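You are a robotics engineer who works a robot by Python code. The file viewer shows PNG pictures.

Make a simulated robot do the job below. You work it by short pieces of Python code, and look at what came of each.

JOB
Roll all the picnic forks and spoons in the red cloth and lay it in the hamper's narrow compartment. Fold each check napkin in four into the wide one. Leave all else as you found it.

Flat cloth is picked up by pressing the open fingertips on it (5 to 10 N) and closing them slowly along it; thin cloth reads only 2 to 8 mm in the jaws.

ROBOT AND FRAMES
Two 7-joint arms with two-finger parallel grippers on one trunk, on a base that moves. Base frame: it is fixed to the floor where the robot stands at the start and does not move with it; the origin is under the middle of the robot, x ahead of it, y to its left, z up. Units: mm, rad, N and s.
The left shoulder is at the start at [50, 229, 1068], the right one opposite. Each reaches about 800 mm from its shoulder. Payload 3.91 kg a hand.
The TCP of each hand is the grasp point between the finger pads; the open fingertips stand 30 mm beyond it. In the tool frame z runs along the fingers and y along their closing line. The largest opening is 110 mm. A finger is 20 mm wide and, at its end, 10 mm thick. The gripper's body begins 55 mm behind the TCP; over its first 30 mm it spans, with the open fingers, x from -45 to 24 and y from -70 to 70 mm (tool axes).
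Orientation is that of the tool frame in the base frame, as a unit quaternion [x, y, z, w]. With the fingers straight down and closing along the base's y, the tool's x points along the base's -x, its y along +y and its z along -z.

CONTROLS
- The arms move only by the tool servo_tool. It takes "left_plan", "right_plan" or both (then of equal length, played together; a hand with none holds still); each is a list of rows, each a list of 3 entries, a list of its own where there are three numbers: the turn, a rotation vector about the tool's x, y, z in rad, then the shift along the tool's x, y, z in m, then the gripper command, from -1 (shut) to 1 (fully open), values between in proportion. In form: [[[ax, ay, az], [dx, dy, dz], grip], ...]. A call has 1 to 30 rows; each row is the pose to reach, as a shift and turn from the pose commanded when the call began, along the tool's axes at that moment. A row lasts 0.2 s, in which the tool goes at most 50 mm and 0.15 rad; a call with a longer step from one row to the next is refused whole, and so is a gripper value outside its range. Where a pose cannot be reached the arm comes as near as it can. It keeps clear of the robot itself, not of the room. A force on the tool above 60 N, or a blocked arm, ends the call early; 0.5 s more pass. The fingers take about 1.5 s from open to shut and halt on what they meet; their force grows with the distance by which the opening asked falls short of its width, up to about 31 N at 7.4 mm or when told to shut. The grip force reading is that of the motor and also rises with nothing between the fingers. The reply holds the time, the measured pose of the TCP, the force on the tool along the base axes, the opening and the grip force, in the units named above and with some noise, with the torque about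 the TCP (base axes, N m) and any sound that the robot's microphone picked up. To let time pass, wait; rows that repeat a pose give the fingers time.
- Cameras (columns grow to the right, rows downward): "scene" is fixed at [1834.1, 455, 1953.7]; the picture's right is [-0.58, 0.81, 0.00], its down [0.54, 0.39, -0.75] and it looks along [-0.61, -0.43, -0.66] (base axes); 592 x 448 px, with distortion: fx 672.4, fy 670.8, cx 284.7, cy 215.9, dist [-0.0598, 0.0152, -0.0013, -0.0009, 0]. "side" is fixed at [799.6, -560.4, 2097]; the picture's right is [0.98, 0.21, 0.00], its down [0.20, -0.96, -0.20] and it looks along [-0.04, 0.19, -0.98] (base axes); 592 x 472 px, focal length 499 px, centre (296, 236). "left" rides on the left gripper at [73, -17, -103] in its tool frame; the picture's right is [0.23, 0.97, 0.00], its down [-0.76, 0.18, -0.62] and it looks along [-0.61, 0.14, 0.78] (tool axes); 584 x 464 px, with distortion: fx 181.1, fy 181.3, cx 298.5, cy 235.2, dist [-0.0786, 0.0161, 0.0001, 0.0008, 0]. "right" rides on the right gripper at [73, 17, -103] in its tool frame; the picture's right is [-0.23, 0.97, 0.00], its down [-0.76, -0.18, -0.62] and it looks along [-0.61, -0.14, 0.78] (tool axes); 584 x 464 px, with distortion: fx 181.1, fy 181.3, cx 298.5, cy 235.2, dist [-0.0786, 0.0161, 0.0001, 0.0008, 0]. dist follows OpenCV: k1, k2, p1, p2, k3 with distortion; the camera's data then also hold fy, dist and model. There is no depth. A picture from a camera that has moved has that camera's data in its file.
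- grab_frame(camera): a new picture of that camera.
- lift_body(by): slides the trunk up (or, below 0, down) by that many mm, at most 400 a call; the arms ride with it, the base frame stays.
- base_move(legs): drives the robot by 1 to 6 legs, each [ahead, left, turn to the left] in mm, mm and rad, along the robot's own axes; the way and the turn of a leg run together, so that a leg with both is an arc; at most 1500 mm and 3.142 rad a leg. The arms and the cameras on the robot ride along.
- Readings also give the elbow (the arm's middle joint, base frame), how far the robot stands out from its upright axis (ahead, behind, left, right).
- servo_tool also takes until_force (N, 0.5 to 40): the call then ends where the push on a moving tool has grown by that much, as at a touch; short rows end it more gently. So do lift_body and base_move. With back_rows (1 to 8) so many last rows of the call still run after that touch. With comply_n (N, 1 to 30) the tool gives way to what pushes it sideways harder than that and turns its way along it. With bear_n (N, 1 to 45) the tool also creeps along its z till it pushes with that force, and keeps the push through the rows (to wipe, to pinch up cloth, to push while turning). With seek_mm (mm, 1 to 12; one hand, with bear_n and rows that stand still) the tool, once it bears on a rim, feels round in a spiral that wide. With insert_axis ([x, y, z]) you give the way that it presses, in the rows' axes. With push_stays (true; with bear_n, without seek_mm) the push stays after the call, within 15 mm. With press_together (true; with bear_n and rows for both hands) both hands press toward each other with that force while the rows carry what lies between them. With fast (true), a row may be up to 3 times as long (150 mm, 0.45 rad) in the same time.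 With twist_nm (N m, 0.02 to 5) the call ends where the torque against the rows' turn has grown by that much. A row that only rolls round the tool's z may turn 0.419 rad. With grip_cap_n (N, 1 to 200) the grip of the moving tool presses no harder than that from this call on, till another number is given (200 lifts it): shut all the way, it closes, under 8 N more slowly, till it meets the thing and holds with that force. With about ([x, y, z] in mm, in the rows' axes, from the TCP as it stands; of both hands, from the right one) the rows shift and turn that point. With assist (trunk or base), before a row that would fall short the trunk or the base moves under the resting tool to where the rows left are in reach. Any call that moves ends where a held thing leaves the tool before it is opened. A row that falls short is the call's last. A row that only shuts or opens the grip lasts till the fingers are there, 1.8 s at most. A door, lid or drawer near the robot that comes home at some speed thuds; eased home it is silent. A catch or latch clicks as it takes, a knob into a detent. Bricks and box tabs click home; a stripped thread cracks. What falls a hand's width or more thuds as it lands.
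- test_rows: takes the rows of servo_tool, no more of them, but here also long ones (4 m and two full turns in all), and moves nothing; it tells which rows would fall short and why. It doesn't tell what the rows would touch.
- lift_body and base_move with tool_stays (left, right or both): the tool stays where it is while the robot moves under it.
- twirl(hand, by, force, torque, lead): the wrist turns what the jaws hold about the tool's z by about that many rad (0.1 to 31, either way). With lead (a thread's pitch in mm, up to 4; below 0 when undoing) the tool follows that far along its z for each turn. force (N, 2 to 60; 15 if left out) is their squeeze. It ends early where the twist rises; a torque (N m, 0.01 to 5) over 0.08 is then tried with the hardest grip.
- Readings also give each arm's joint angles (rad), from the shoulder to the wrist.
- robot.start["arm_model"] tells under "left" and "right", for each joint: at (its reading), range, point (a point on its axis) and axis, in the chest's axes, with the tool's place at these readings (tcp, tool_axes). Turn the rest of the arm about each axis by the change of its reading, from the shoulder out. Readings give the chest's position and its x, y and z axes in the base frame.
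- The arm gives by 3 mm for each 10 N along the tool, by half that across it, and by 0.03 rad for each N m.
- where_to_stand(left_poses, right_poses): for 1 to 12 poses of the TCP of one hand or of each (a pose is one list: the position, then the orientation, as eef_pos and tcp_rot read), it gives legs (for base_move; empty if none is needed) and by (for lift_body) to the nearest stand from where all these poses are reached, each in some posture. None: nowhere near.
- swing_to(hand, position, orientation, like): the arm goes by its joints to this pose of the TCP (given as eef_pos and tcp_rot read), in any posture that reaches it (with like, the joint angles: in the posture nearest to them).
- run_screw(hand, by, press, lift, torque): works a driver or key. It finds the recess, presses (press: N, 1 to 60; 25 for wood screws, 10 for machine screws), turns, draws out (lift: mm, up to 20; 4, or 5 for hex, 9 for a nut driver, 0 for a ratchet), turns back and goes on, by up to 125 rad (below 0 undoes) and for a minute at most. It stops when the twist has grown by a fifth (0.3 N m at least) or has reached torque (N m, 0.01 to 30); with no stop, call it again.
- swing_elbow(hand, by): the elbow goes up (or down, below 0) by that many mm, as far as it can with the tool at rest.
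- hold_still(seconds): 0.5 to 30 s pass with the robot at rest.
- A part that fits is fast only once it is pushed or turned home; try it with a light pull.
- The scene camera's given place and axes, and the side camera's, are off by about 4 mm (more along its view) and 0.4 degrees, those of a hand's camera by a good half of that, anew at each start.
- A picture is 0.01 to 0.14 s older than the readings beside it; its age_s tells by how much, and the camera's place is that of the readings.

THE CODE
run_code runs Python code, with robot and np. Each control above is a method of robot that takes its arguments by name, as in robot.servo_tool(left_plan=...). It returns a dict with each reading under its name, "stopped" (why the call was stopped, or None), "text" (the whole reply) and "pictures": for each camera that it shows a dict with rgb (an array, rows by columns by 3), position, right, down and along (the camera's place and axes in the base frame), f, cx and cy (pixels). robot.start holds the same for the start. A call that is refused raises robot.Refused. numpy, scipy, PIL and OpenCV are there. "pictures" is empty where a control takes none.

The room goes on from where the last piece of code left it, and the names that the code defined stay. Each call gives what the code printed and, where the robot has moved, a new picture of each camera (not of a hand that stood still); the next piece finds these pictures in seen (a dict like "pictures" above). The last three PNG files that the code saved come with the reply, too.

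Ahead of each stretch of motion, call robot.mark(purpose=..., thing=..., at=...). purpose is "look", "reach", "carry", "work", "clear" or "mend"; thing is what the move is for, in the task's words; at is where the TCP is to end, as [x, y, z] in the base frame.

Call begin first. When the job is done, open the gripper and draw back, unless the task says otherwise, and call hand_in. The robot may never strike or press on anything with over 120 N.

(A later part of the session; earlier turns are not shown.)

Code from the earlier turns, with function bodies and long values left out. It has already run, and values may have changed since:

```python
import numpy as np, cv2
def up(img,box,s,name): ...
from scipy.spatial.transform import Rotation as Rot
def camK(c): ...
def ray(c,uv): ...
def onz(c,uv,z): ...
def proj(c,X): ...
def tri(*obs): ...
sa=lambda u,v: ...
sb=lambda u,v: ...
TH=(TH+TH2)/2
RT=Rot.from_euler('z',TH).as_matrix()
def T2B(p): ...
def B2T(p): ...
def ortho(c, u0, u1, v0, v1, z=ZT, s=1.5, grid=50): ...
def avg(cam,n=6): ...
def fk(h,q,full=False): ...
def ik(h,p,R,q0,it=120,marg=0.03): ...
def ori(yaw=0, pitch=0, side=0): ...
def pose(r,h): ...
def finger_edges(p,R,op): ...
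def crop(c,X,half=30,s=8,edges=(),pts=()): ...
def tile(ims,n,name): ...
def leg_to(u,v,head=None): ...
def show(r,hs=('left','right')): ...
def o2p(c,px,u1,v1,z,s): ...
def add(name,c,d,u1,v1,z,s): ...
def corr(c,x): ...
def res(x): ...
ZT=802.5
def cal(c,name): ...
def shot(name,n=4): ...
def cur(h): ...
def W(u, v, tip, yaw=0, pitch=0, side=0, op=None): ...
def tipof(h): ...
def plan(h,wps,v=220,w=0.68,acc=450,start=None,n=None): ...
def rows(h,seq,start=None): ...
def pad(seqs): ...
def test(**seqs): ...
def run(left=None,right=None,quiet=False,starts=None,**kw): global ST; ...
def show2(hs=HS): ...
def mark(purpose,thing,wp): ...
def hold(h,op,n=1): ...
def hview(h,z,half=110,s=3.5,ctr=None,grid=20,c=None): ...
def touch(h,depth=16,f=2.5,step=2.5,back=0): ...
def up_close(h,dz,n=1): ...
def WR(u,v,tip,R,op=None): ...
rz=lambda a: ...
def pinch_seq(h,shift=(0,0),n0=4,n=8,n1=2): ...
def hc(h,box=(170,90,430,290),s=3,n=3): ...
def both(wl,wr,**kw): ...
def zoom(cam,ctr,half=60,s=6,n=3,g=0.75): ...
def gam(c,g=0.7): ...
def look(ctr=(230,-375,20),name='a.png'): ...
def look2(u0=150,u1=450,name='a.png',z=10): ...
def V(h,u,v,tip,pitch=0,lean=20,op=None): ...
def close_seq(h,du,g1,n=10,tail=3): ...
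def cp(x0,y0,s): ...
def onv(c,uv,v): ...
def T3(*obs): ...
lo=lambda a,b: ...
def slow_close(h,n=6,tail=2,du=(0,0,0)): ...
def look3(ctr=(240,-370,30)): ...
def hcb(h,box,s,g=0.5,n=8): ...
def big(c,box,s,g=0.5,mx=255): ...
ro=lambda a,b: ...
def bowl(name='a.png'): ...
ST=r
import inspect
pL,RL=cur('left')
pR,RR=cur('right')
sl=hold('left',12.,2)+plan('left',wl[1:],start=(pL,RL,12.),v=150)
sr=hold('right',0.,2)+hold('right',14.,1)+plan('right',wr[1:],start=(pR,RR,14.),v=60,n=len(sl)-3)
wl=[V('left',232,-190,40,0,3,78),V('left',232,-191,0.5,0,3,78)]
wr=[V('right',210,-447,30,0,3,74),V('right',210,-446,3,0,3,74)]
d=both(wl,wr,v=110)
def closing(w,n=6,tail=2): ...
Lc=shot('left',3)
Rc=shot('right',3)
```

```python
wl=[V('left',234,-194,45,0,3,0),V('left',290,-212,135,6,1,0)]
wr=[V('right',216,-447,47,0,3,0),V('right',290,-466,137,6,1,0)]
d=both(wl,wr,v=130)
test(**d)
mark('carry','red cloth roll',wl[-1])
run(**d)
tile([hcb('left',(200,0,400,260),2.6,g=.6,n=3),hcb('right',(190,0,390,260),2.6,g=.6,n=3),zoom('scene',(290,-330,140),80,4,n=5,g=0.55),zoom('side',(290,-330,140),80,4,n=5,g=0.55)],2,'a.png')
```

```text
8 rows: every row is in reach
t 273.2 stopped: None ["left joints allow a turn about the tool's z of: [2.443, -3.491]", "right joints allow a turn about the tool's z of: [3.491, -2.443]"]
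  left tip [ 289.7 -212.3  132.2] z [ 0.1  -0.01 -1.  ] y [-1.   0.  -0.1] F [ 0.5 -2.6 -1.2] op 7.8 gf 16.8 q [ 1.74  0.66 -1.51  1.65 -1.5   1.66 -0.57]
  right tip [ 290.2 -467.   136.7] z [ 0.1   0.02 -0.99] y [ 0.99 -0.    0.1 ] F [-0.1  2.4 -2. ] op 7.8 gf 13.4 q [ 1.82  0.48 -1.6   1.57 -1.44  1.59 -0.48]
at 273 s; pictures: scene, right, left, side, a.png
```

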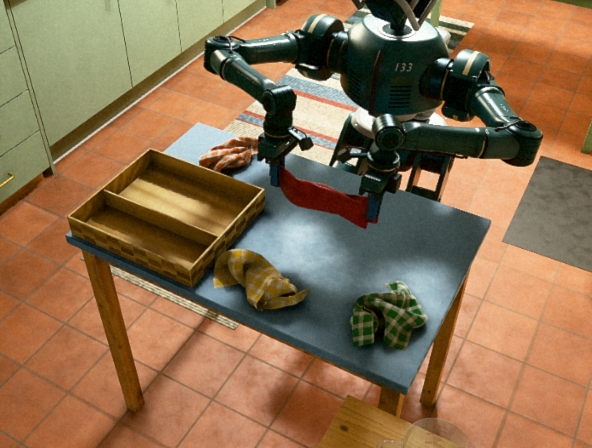

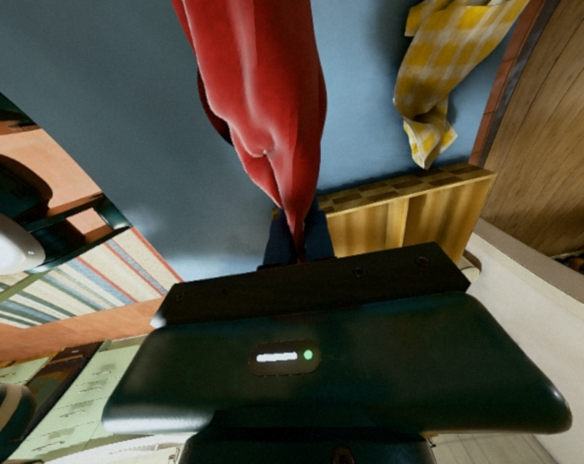

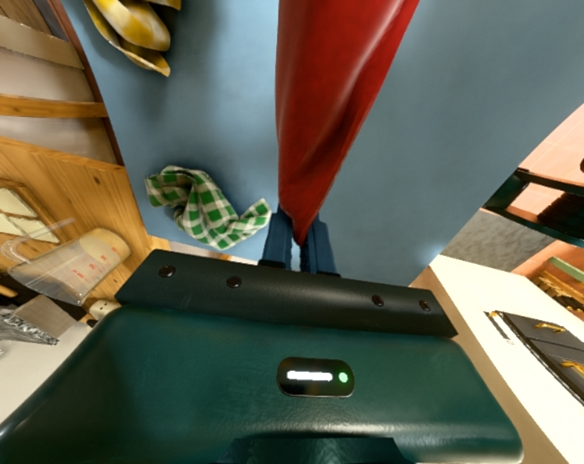

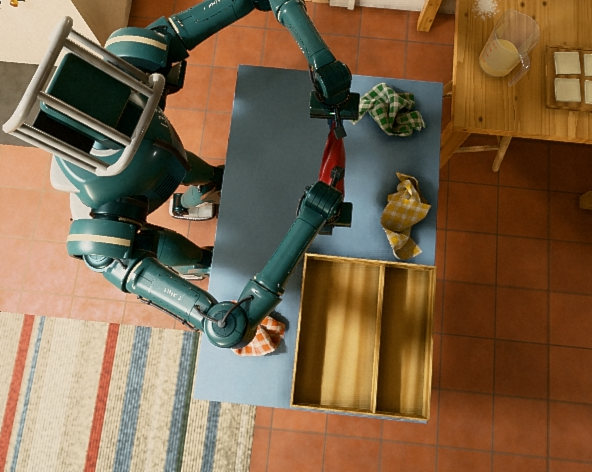

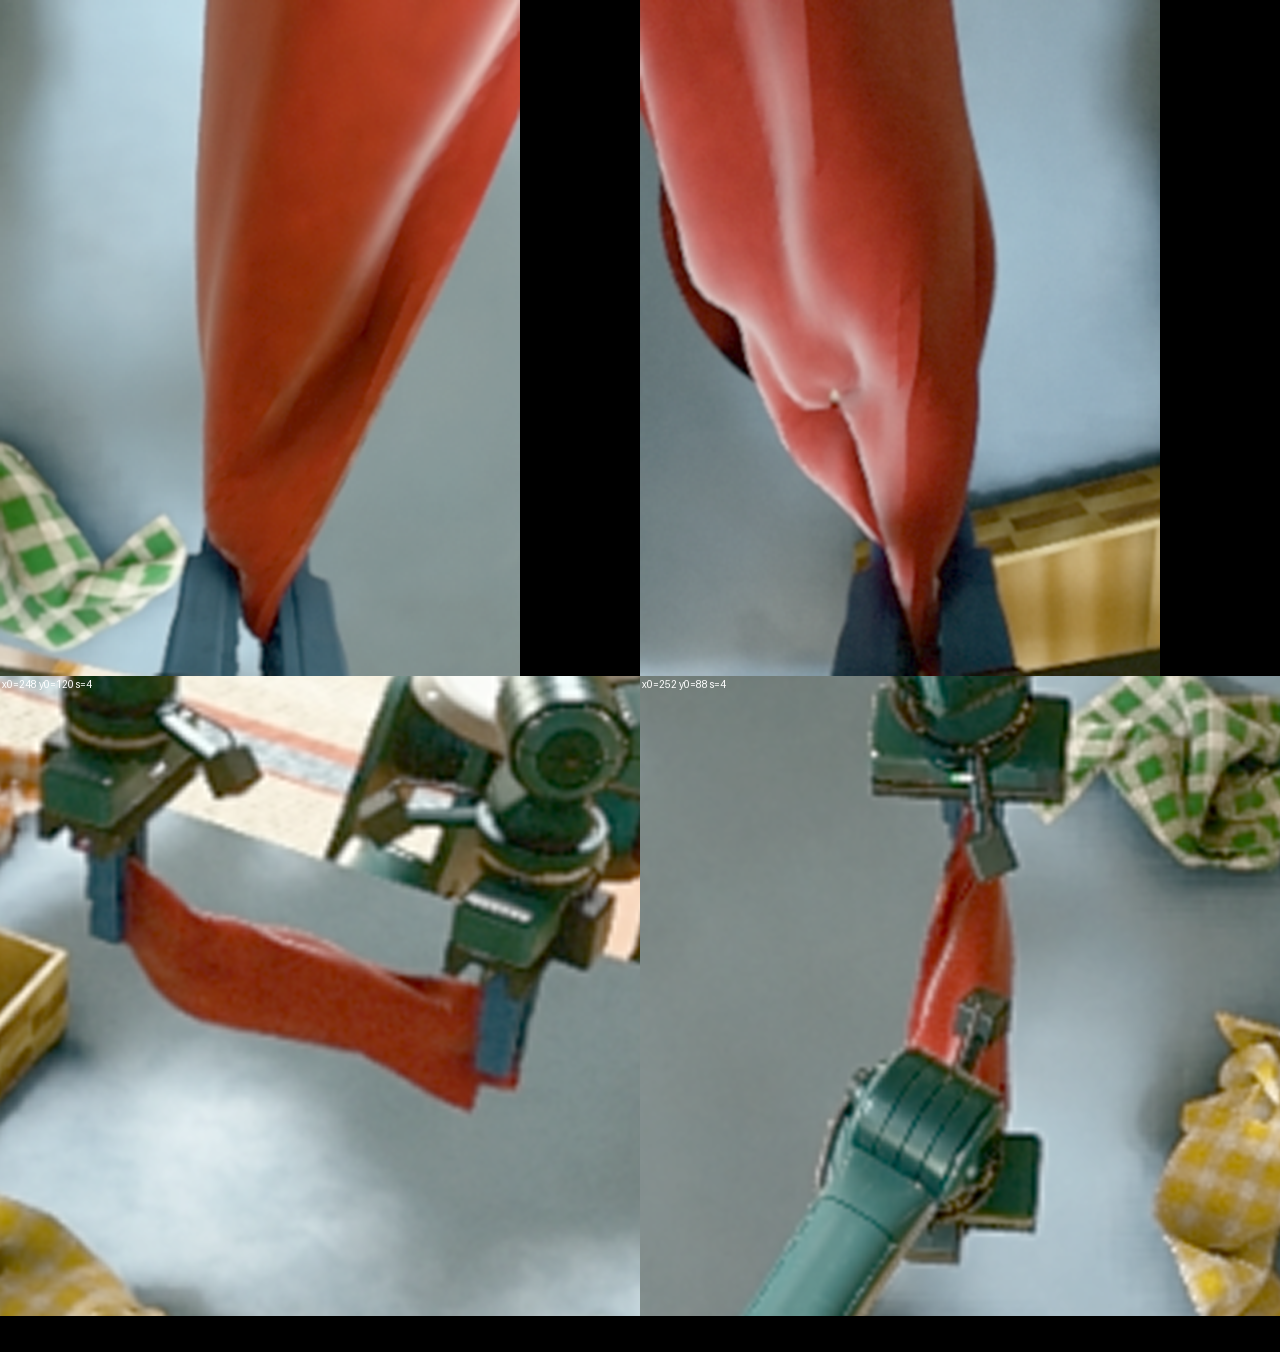

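```python
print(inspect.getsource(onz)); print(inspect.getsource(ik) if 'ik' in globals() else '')
S=shot('side',5);C=shot('scene',4)
tile([ortho(gam(S,.6),-600,200,-1100,0,z=0,s=1.0,grid=100),ortho(gam(S,.6),-600,200,-1100,0,z=ZT,s=1.0,grid=100)],1,'a.png')
print(robot.start['stands out'] if 'stands out' in robot.start else robot.start.keys())
def bp(w):
    p=T2B(w[0]);R=RT@w[1];return list(p)+list(Rot.from_matrix(R).as_quat())
for pit in(15,20,25):
    r=robot.where_to_stand(left_poses=[bp(V('left',522,-586,14,pit,0))],right_poses=[bp(V('right',522,-840,14,pit,0))])
    print(pit,r['text'])
```

```text
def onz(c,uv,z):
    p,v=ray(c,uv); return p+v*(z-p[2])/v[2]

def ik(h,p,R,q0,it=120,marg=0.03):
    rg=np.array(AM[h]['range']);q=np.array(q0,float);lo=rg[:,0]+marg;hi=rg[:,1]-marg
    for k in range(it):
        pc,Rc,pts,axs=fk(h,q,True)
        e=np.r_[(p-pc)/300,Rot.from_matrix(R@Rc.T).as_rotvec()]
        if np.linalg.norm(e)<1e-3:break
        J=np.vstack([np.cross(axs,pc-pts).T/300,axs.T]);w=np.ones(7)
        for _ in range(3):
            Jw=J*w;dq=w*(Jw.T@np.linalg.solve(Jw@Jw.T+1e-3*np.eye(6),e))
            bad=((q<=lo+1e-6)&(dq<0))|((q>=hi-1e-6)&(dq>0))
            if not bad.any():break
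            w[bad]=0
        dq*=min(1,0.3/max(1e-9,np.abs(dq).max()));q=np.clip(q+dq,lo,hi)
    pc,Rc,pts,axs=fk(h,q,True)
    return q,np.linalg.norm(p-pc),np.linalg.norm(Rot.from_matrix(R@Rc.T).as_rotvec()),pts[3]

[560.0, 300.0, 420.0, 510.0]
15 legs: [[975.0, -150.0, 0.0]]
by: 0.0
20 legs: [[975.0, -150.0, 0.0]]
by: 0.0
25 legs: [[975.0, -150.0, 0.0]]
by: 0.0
at 273 s; pictures: scene, side, a.png
```

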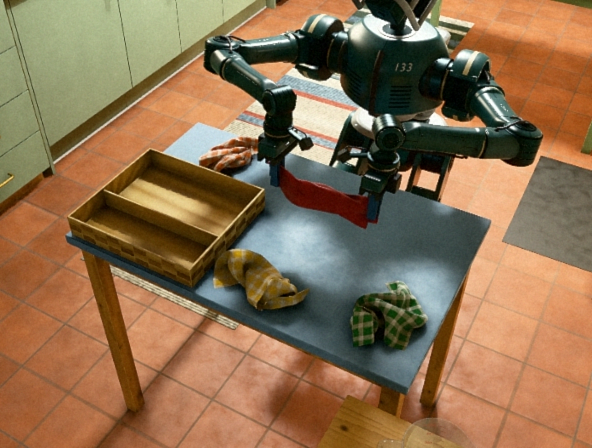

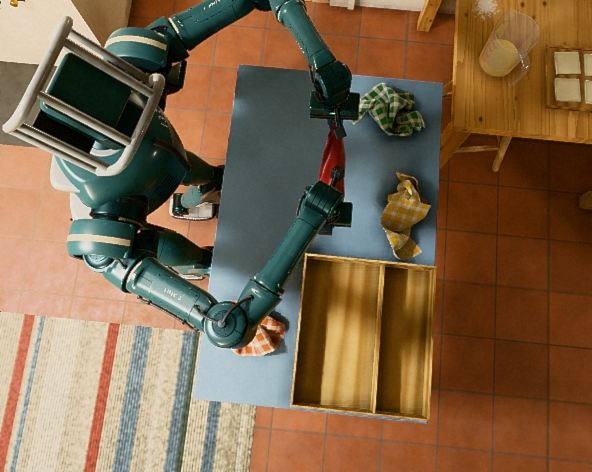

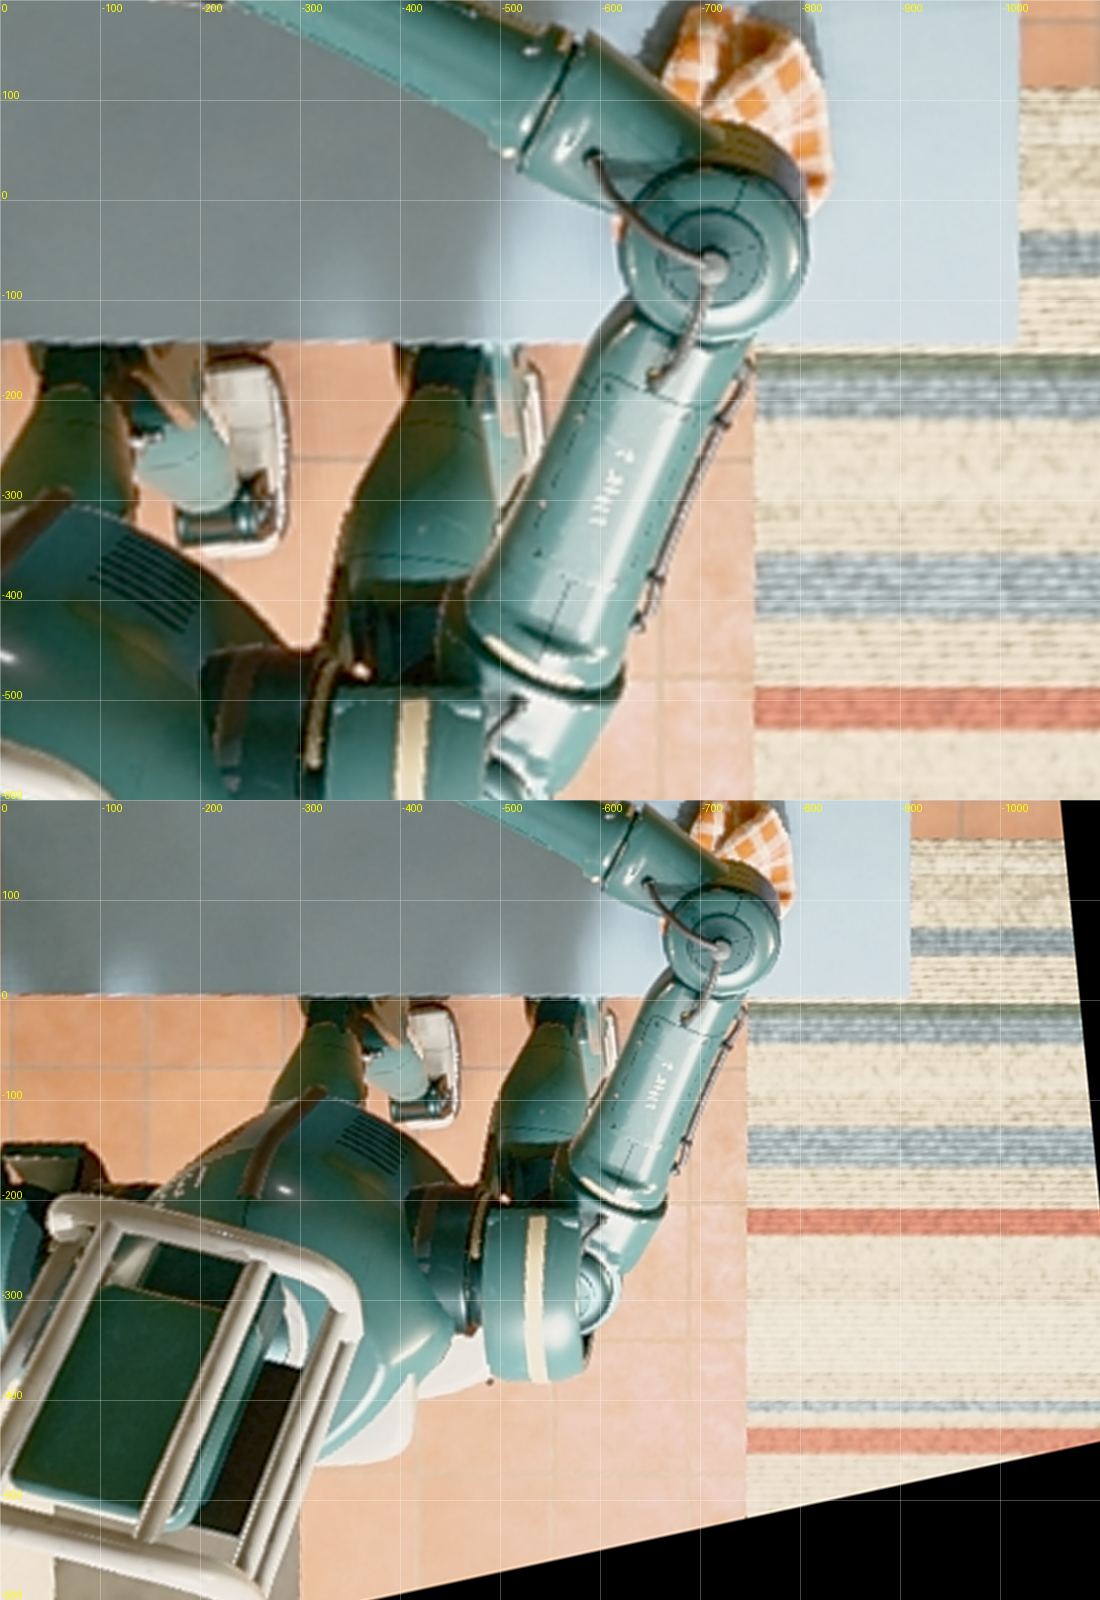

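```python
x,y,a=ST['robot x, y, heading'];B0=B2T([x,y,0]);print(B0,a-TH)
def shifted(w,bu,bv): return (w[0]+np.array([B0[0]-bu,B0[1]-bv,0]),w[1],w[2])
for bu,bv in[(-195,-620),(-195,-660),(-175,-620)]:
  for pit in(18,24,30):
    wl=[shifted(V('left',470,-586,125,pit,0,0),bu,bv),shifted(V('left',522,-586,14,pit,0,0),bu,bv)]
    wr=[shifted(V('right',470,-840,125,pit,0,0),bu,bv),shifted(V('right',522,-840,14,pit,0,0),bu,bv)]
    print(bu,bv,pit,end=' ');test(**both(wl,wr))
```

```text
[-212.43 -376.55    0.  ] -0.0030177000026569006
-195 -620 18 10 rows: left hand would fall short: row 8, 9, 10 (row 8: the arm is stretched; short by 18.0 mm and 0.0 rad; no clear posture reaches the last pose from here; it does with the base 100.0 mm ahead and 0.0 to the left; it does with the tool turned by [0.052, -0.524, 0.0] rad about the base axes; with assist the robot looks for a place from which the rows are in reach)
-195 -620 24 10 rows: every row is in reach
-195 -620 30 10 rows: every row is in reach
-195 -660 18 9 rows: left hand would fall short: row 8, 9 (row 8: the arm is stretched; short by 7.0 mm and 0.0 rad; no clear posture reaches the last pose from here; it does with the base 100.0 mm ahead and 0.0 to the left; it does with the tool turned by [0.052, -0.524, 0.0] rad about the base axes; with assist the robot looks for a place from which the rows are in reach)
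-195 -660 24 9 rows: every row is in reach
-195 -660 30 9 rows: every row is in reach
-175 -620 18 10 rows: every row is in reach
-175 -620 24 10 rows: every row is in reach
-175 -620 30 10 rows: every row is in reach
at 273 s; pictures: scene, side
```

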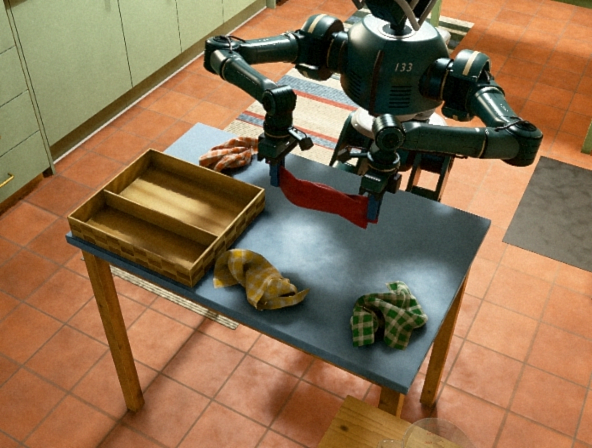

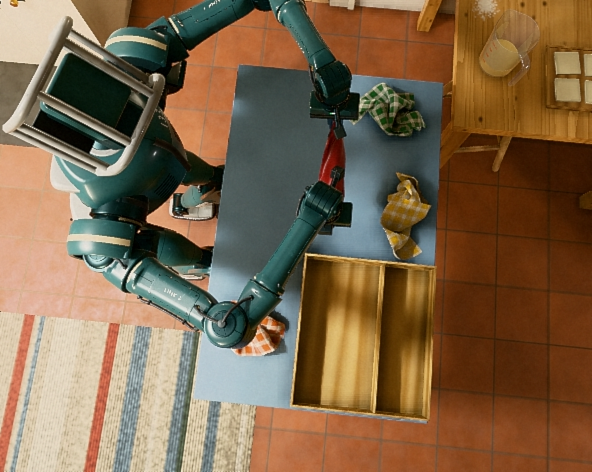

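```python
lg=leg_to(-195,-620);print(lg)
pl=cur('left')[0]+np.array([17.4,-243.5,0])
robot.mark(purpose='carry',thing='red cloth roll',at=T2B(pl).round(1).tolist())
ST=robot.base_move(legs=[lg]);show2()
x,y,a=ST['robot x, y, heading'];print(B2T([x,y,0]),a-TH)
S=shot('side',5);Rr=shot('right',3)
tile([ortho(gam(S,.7),200,620,-950,-450,z=ZT+60,s=1.6,grid=50),ortho(gam(Rr,.7),200,620,-950,-450,z=ZT+60,s=1.6,grid=50)],2,'a.png')
```

```text
[17.795574903432055, -243.42068947568453, 0.0030177000026569006]
t 286.0 stopped: None []
  left tip [ 305.7 -463.1  131.9] z [ 0.1  -0.01 -1.  ] y [-1.   0.  -0.1] F [ 0.5 -2.5 -1.2] op 7.8 gf 17.0 q [ 1.74  0.66 -1.51  1.66 -1.5   1.66 -0.57]
  right tip [ 305.7 -717.6  136. ] z [ 0.1   0.02 -0.99] y [ 0.99 -0.01  0.1 ] F [-0.2  2.3 -2.3] op 7.8 gf 13.6 q [ 1.82  0.48 -1.6   1.57 -1.44  1.59 -0.48]
[-196.03 -618.82    0.  ] -0.008017700002656905
at 286 s; pictures: scene, right, left, side, a.png
```

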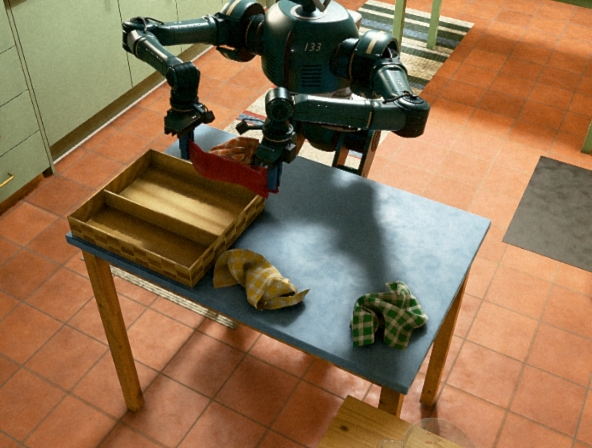

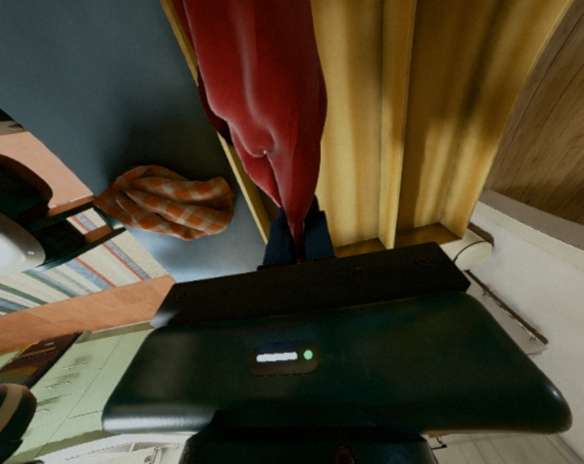

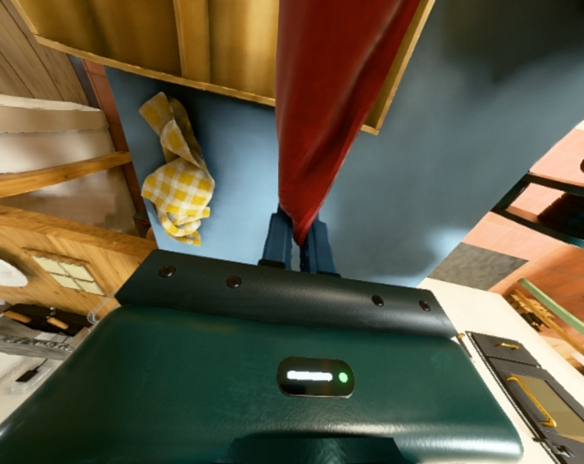

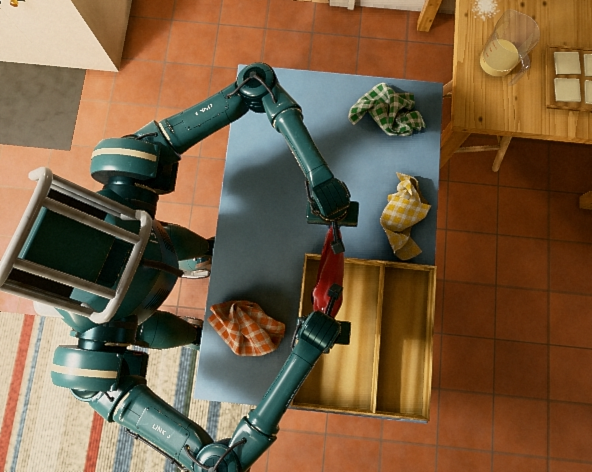

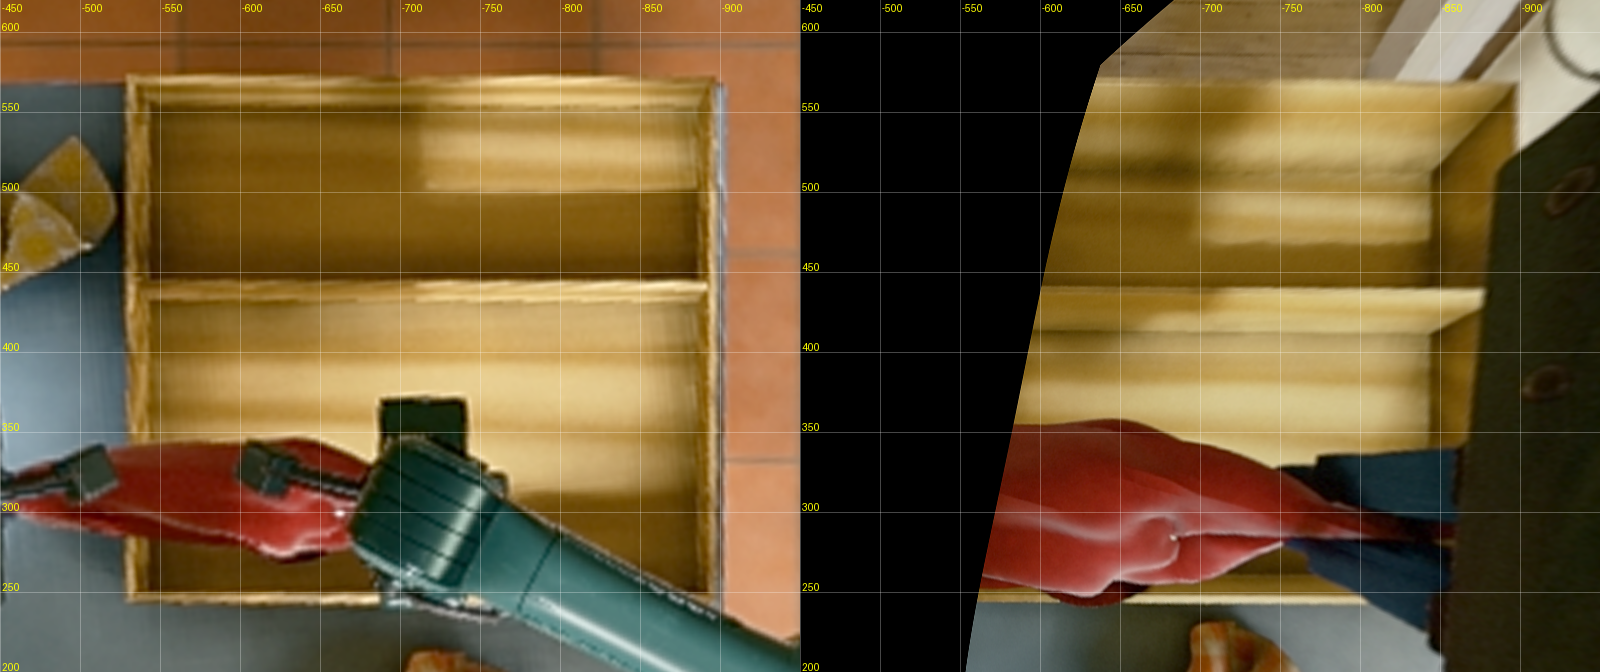

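```python
wl=[V('left',440,-565,128,15,0,0),V('left',503,-584,88,22,0,0)]
wr=[V('right',440,-819.5,132,15,0,0),V('right',503,-838.5,92,22,0,0)]
d=both(wl,wr,v=170);test(**d)
mark('carry','red cloth roll',V('left',522,-584,14,24,0,0))
run(**d)
S=shot('side',5)
tile([ortho(gam(S,.7),400,620,-950,-480,z=ZT+70,s=1.6,grid=50),zoom('scene',(500,-713,60),90,3.5,n=4,g=0.6),hcb('left',(130,0,470,280),2.2,g=.6,n=2),hcb('right',(130,0,470,280),2.2,g=.6,n=2)],2,'a.png')
```

```text
9 rows: every row is in reach
t 288.9 stopped: None ["left joints allow a turn about the tool's z of: [2.094, -3.84]", "right joints allow a turn about the tool's z of: [4.014, -1.92]"]
  left tip [ 502.9 -584.    89.2] z [ 0.37  0.   -0.93] y [-0.93 -0.   -0.37] F [ 0.4 -1.2 -1.2] op 7.5 gf 16.6 q [ 1.64 -0.04 -1.58  0.56 -1.75  1.31 -0.93]
  right tip [ 503.2 -838.7   92.1] z [ 0.37 -0.   -0.93] y [0.93 0.   0.37] F [ 0.2  1.5 -2.5] op 7.8 gf 13.9 q [ 1.66  0.4  -1.63  0.87 -1.67  1.27 -1.08]
Traceback (most recent call last):
  File "code83", line 7, in <module>
    tile([ortho(gam(S,.7),400,620,-950,-480,z=ZT+70,s=1.6,grid=50),zoom('scene',(500,-713,60),90,3.5,n=4,g=0.6),hcb('left',(130,0,470,280),2.2,g=.6,n=2),hcb('right',(130,0,470,280),2.2,g=.6,n=2)],2,'a.png')
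                                                                   ~~~~^^^^^^^^^^^^^^^^^^^^^^^^^^^^^^^^^^^^^^^^
  File "code22", line 7, in zoom
    return crop(c,T2B([ctr[0],ctr[1],ZT+(ctr[2] if len(ctr)>2 else 0)]),half,s)
  File "code6", line 12, in crop
    im=Image.fromarray(cv2.warpAffine(c['rgb'],M,(2*half*s,2*half*s),flags=cv2.INTER_CUBIC));d=ImageDraw.Draw(im)
                       ~~~~~~~~~~~~~~^^^^^^^^^^^^^^^^^^^^^^^^^^^^^^^^^^^^^^^^^^^^^^^^^^^^^^
cv2.error: OpenCV(4.12.0) :-1: error: (-5:Bad argument) in function 'warpAffine'
> Overload resolution failed:
>  - Can't parse 'dsize'. Sequence item with index 0 has a wrong type
>  - Can't parse 'dsize'. Sequence item with index 0 has a wrong type
at 289 s; pictures: scene, right, left, side
```

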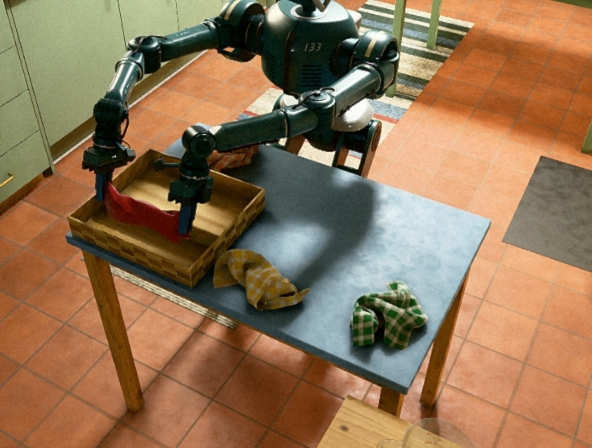

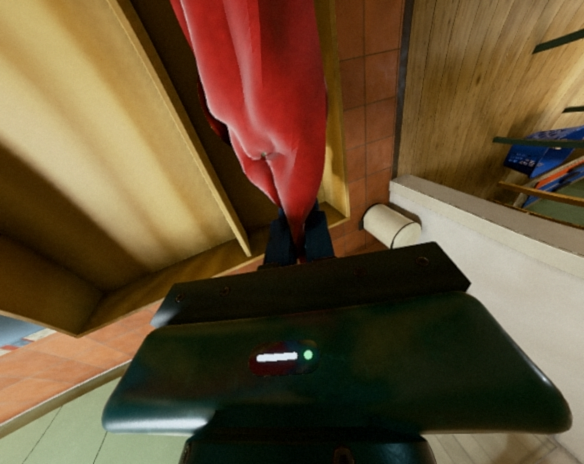

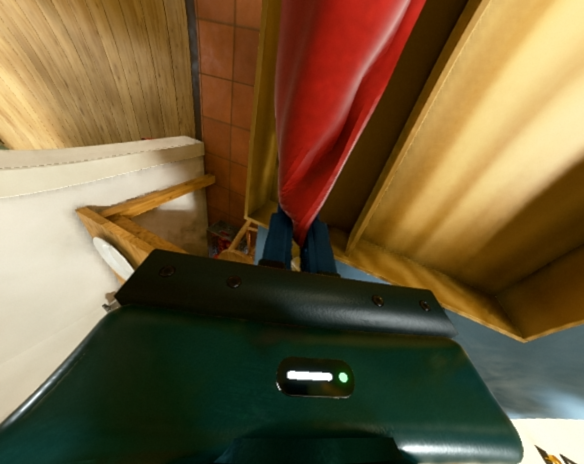

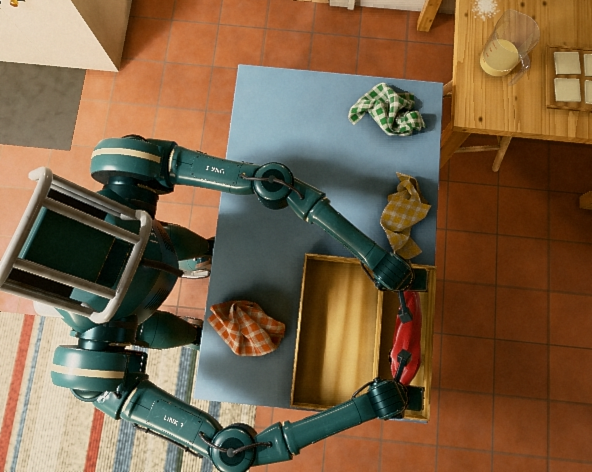

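```python
wl=[V('left',501,-584.5,48,23,0,0),V('left',508,-585,26,24,0,0),V('left',519,-585.5,15,24,0,0)]
wr=[V('right',501,-838.5,51,23,0,0),V('right',508,-838.5,29,24,0,0),V('right',519,-838.5,18,24,0,0)]
d=both(wl,wr,v=60);test(**d)
mark('carry','red cloth roll',wl[-1])
run(**d,until_force=7)
S=shot('side',5)
tile([ortho(gam(S,.7),400,620,-950,-480,z=ZT+30,s=1.6,grid=50),zoom('scene',(500,-713,60),90,4,n=4,g=0.6),hcb('left',(130,0,470,280),2.2,g=.6,n=2),hcb('right',(130,0,470,280),2.2,g=.6,n=2)],2,'a.png')
```

```text
8 rows: every row is in reach
t 292.5 stopped: None ["left joints allow a turn about the tool's z of: [1.92, -4.014]", "right joints allow a turn about the tool's z of: [4.014, -1.92]"]
  left tip [ 518.3 -585.1   16.7] z [ 0.41 -0.   -0.91] y [-0.91  0.   -0.41] F [-0.4  1.1  2.4] op 7.5 gf 16.4 q [ 1.51 -0.11 -1.61  0.42 -1.79  1.14 -0.98]
  right tip [ 518.4 -838.    19.1] z [ 0.4   0.   -0.91] y [ 0.91 -0.    0.4 ] F [-0.  -0.3 -0.8] op 7.8 gf 13.5 q [ 1.54  0.36 -1.65  0.8  -1.72  1.1  -1.09]
at 297 s; pictures: scene, right, left, side, a.png
```

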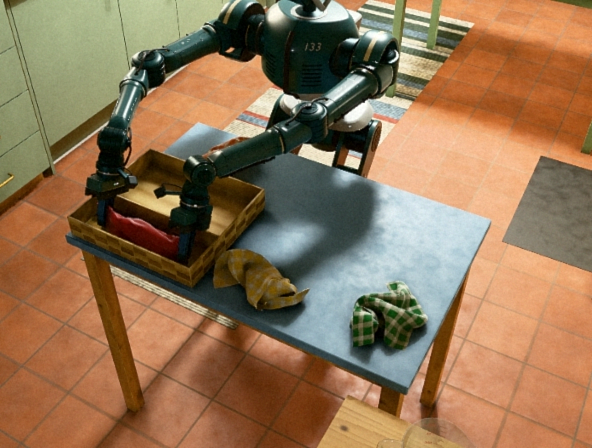

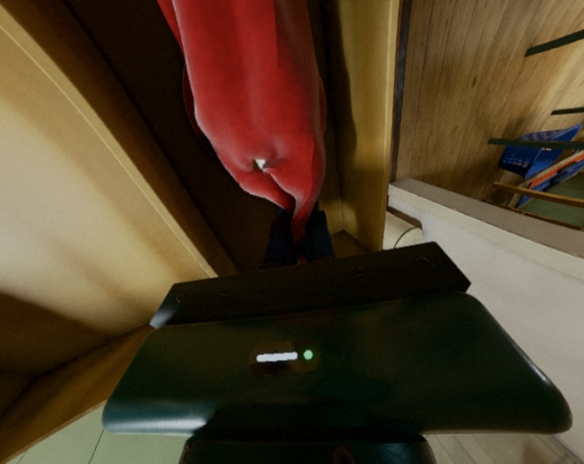

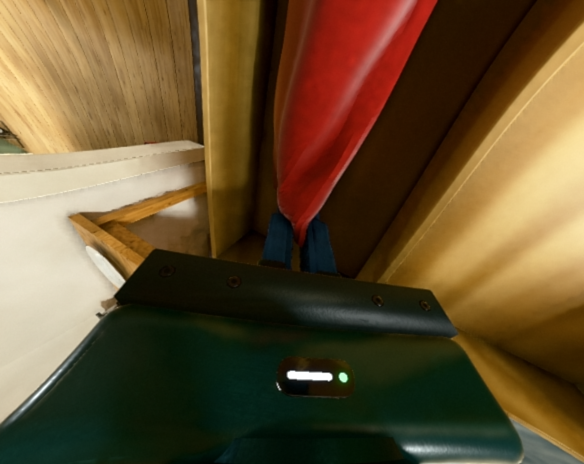

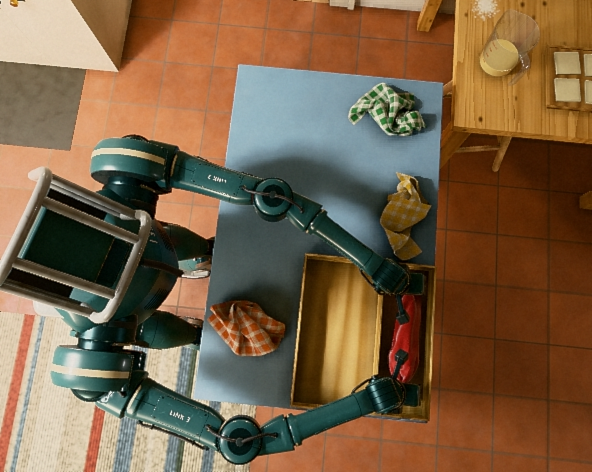

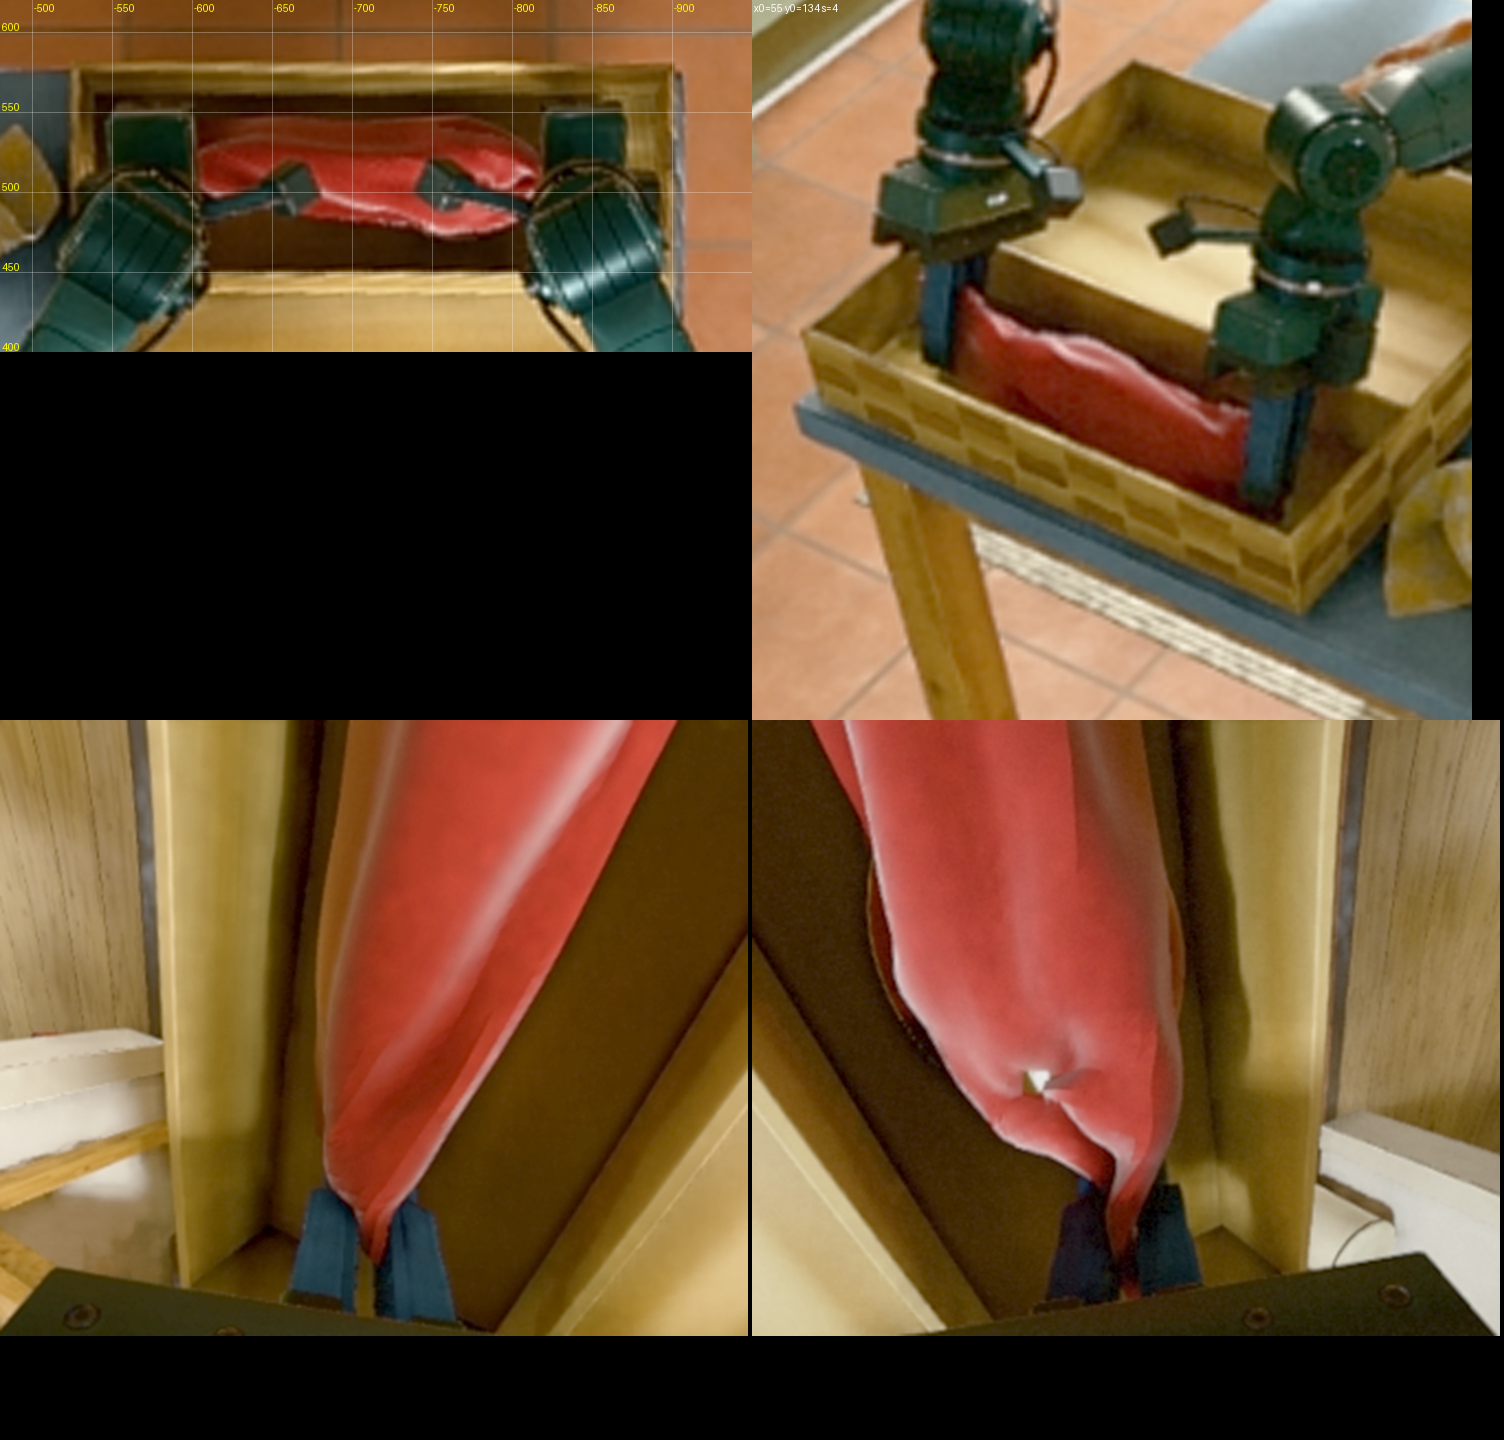

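```python
tl=tipof('left');tr=tipof('right')
def rel(h,t):
    a=[V(h,t[0]-.5*i,t[1],t[2]+1.5*i,24,0,9*i) for i in(1,2,3,4)]
    return a+plan(h,[V(h,t[0]-16,t[1],t[2]+45,24,0,40),V(h,440,t[1],135,16,0,40)],start=a[-1],v=150,n=7)
sl=rel('left',tl);sr=rel('right',tr);test(left=sl,right=sr)
mark('clear','red cloth roll',sl[-1])
run(left=sl,right=sr,grip_cap_n=200)
S=shot('side',6);Lc=shot('left',3);Rc=shot('right',3)
tile([ortho(gam(S,.7),400,620,-950,-480,z=ZT+30,s=1.6,grid=50),zoom('scene',(500,-713,40),90,4,n=4,g=0.6),ortho(gam(Lc,.5),400,620,-950,-480,z=ZT+25,s=1.6,grid=50),ortho(gam(Rc,.5),400,620,-950,-480,z=ZT+25,s=1.6,grid=50)],2,'a.png')
```

```text
11 rows: every row is in reach
t 305.1 stopped: None ["left joints allow a turn about the tool's z of: [2.094, -3.665]", "right joints allow a turn about the tool's z of: [3.84, -1.92]"]
  left tip [ 440.9 -585.4  132.7] z [ 0.28  0.01 -0.96] y [-0.96 -0.   -0.28] F [ 0.4 -0.6 -0.1] op 39.3 gf 0.0 q [ 1.73  0.1  -1.55  0.91 -1.68  1.5  -0.75]
  right tip [ 439.6 -837.9  134.2] z [ 0.28  0.   -0.96] y [0.96 0.   0.28] F [ 0.2  0.3 -0.9] op 39.3 gf 0.0 q [ 1.77  0.54 -1.64  1.16 -1.59  1.44 -0.95]
at 305 s; pictures: scene, right, left, side, a.png
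```

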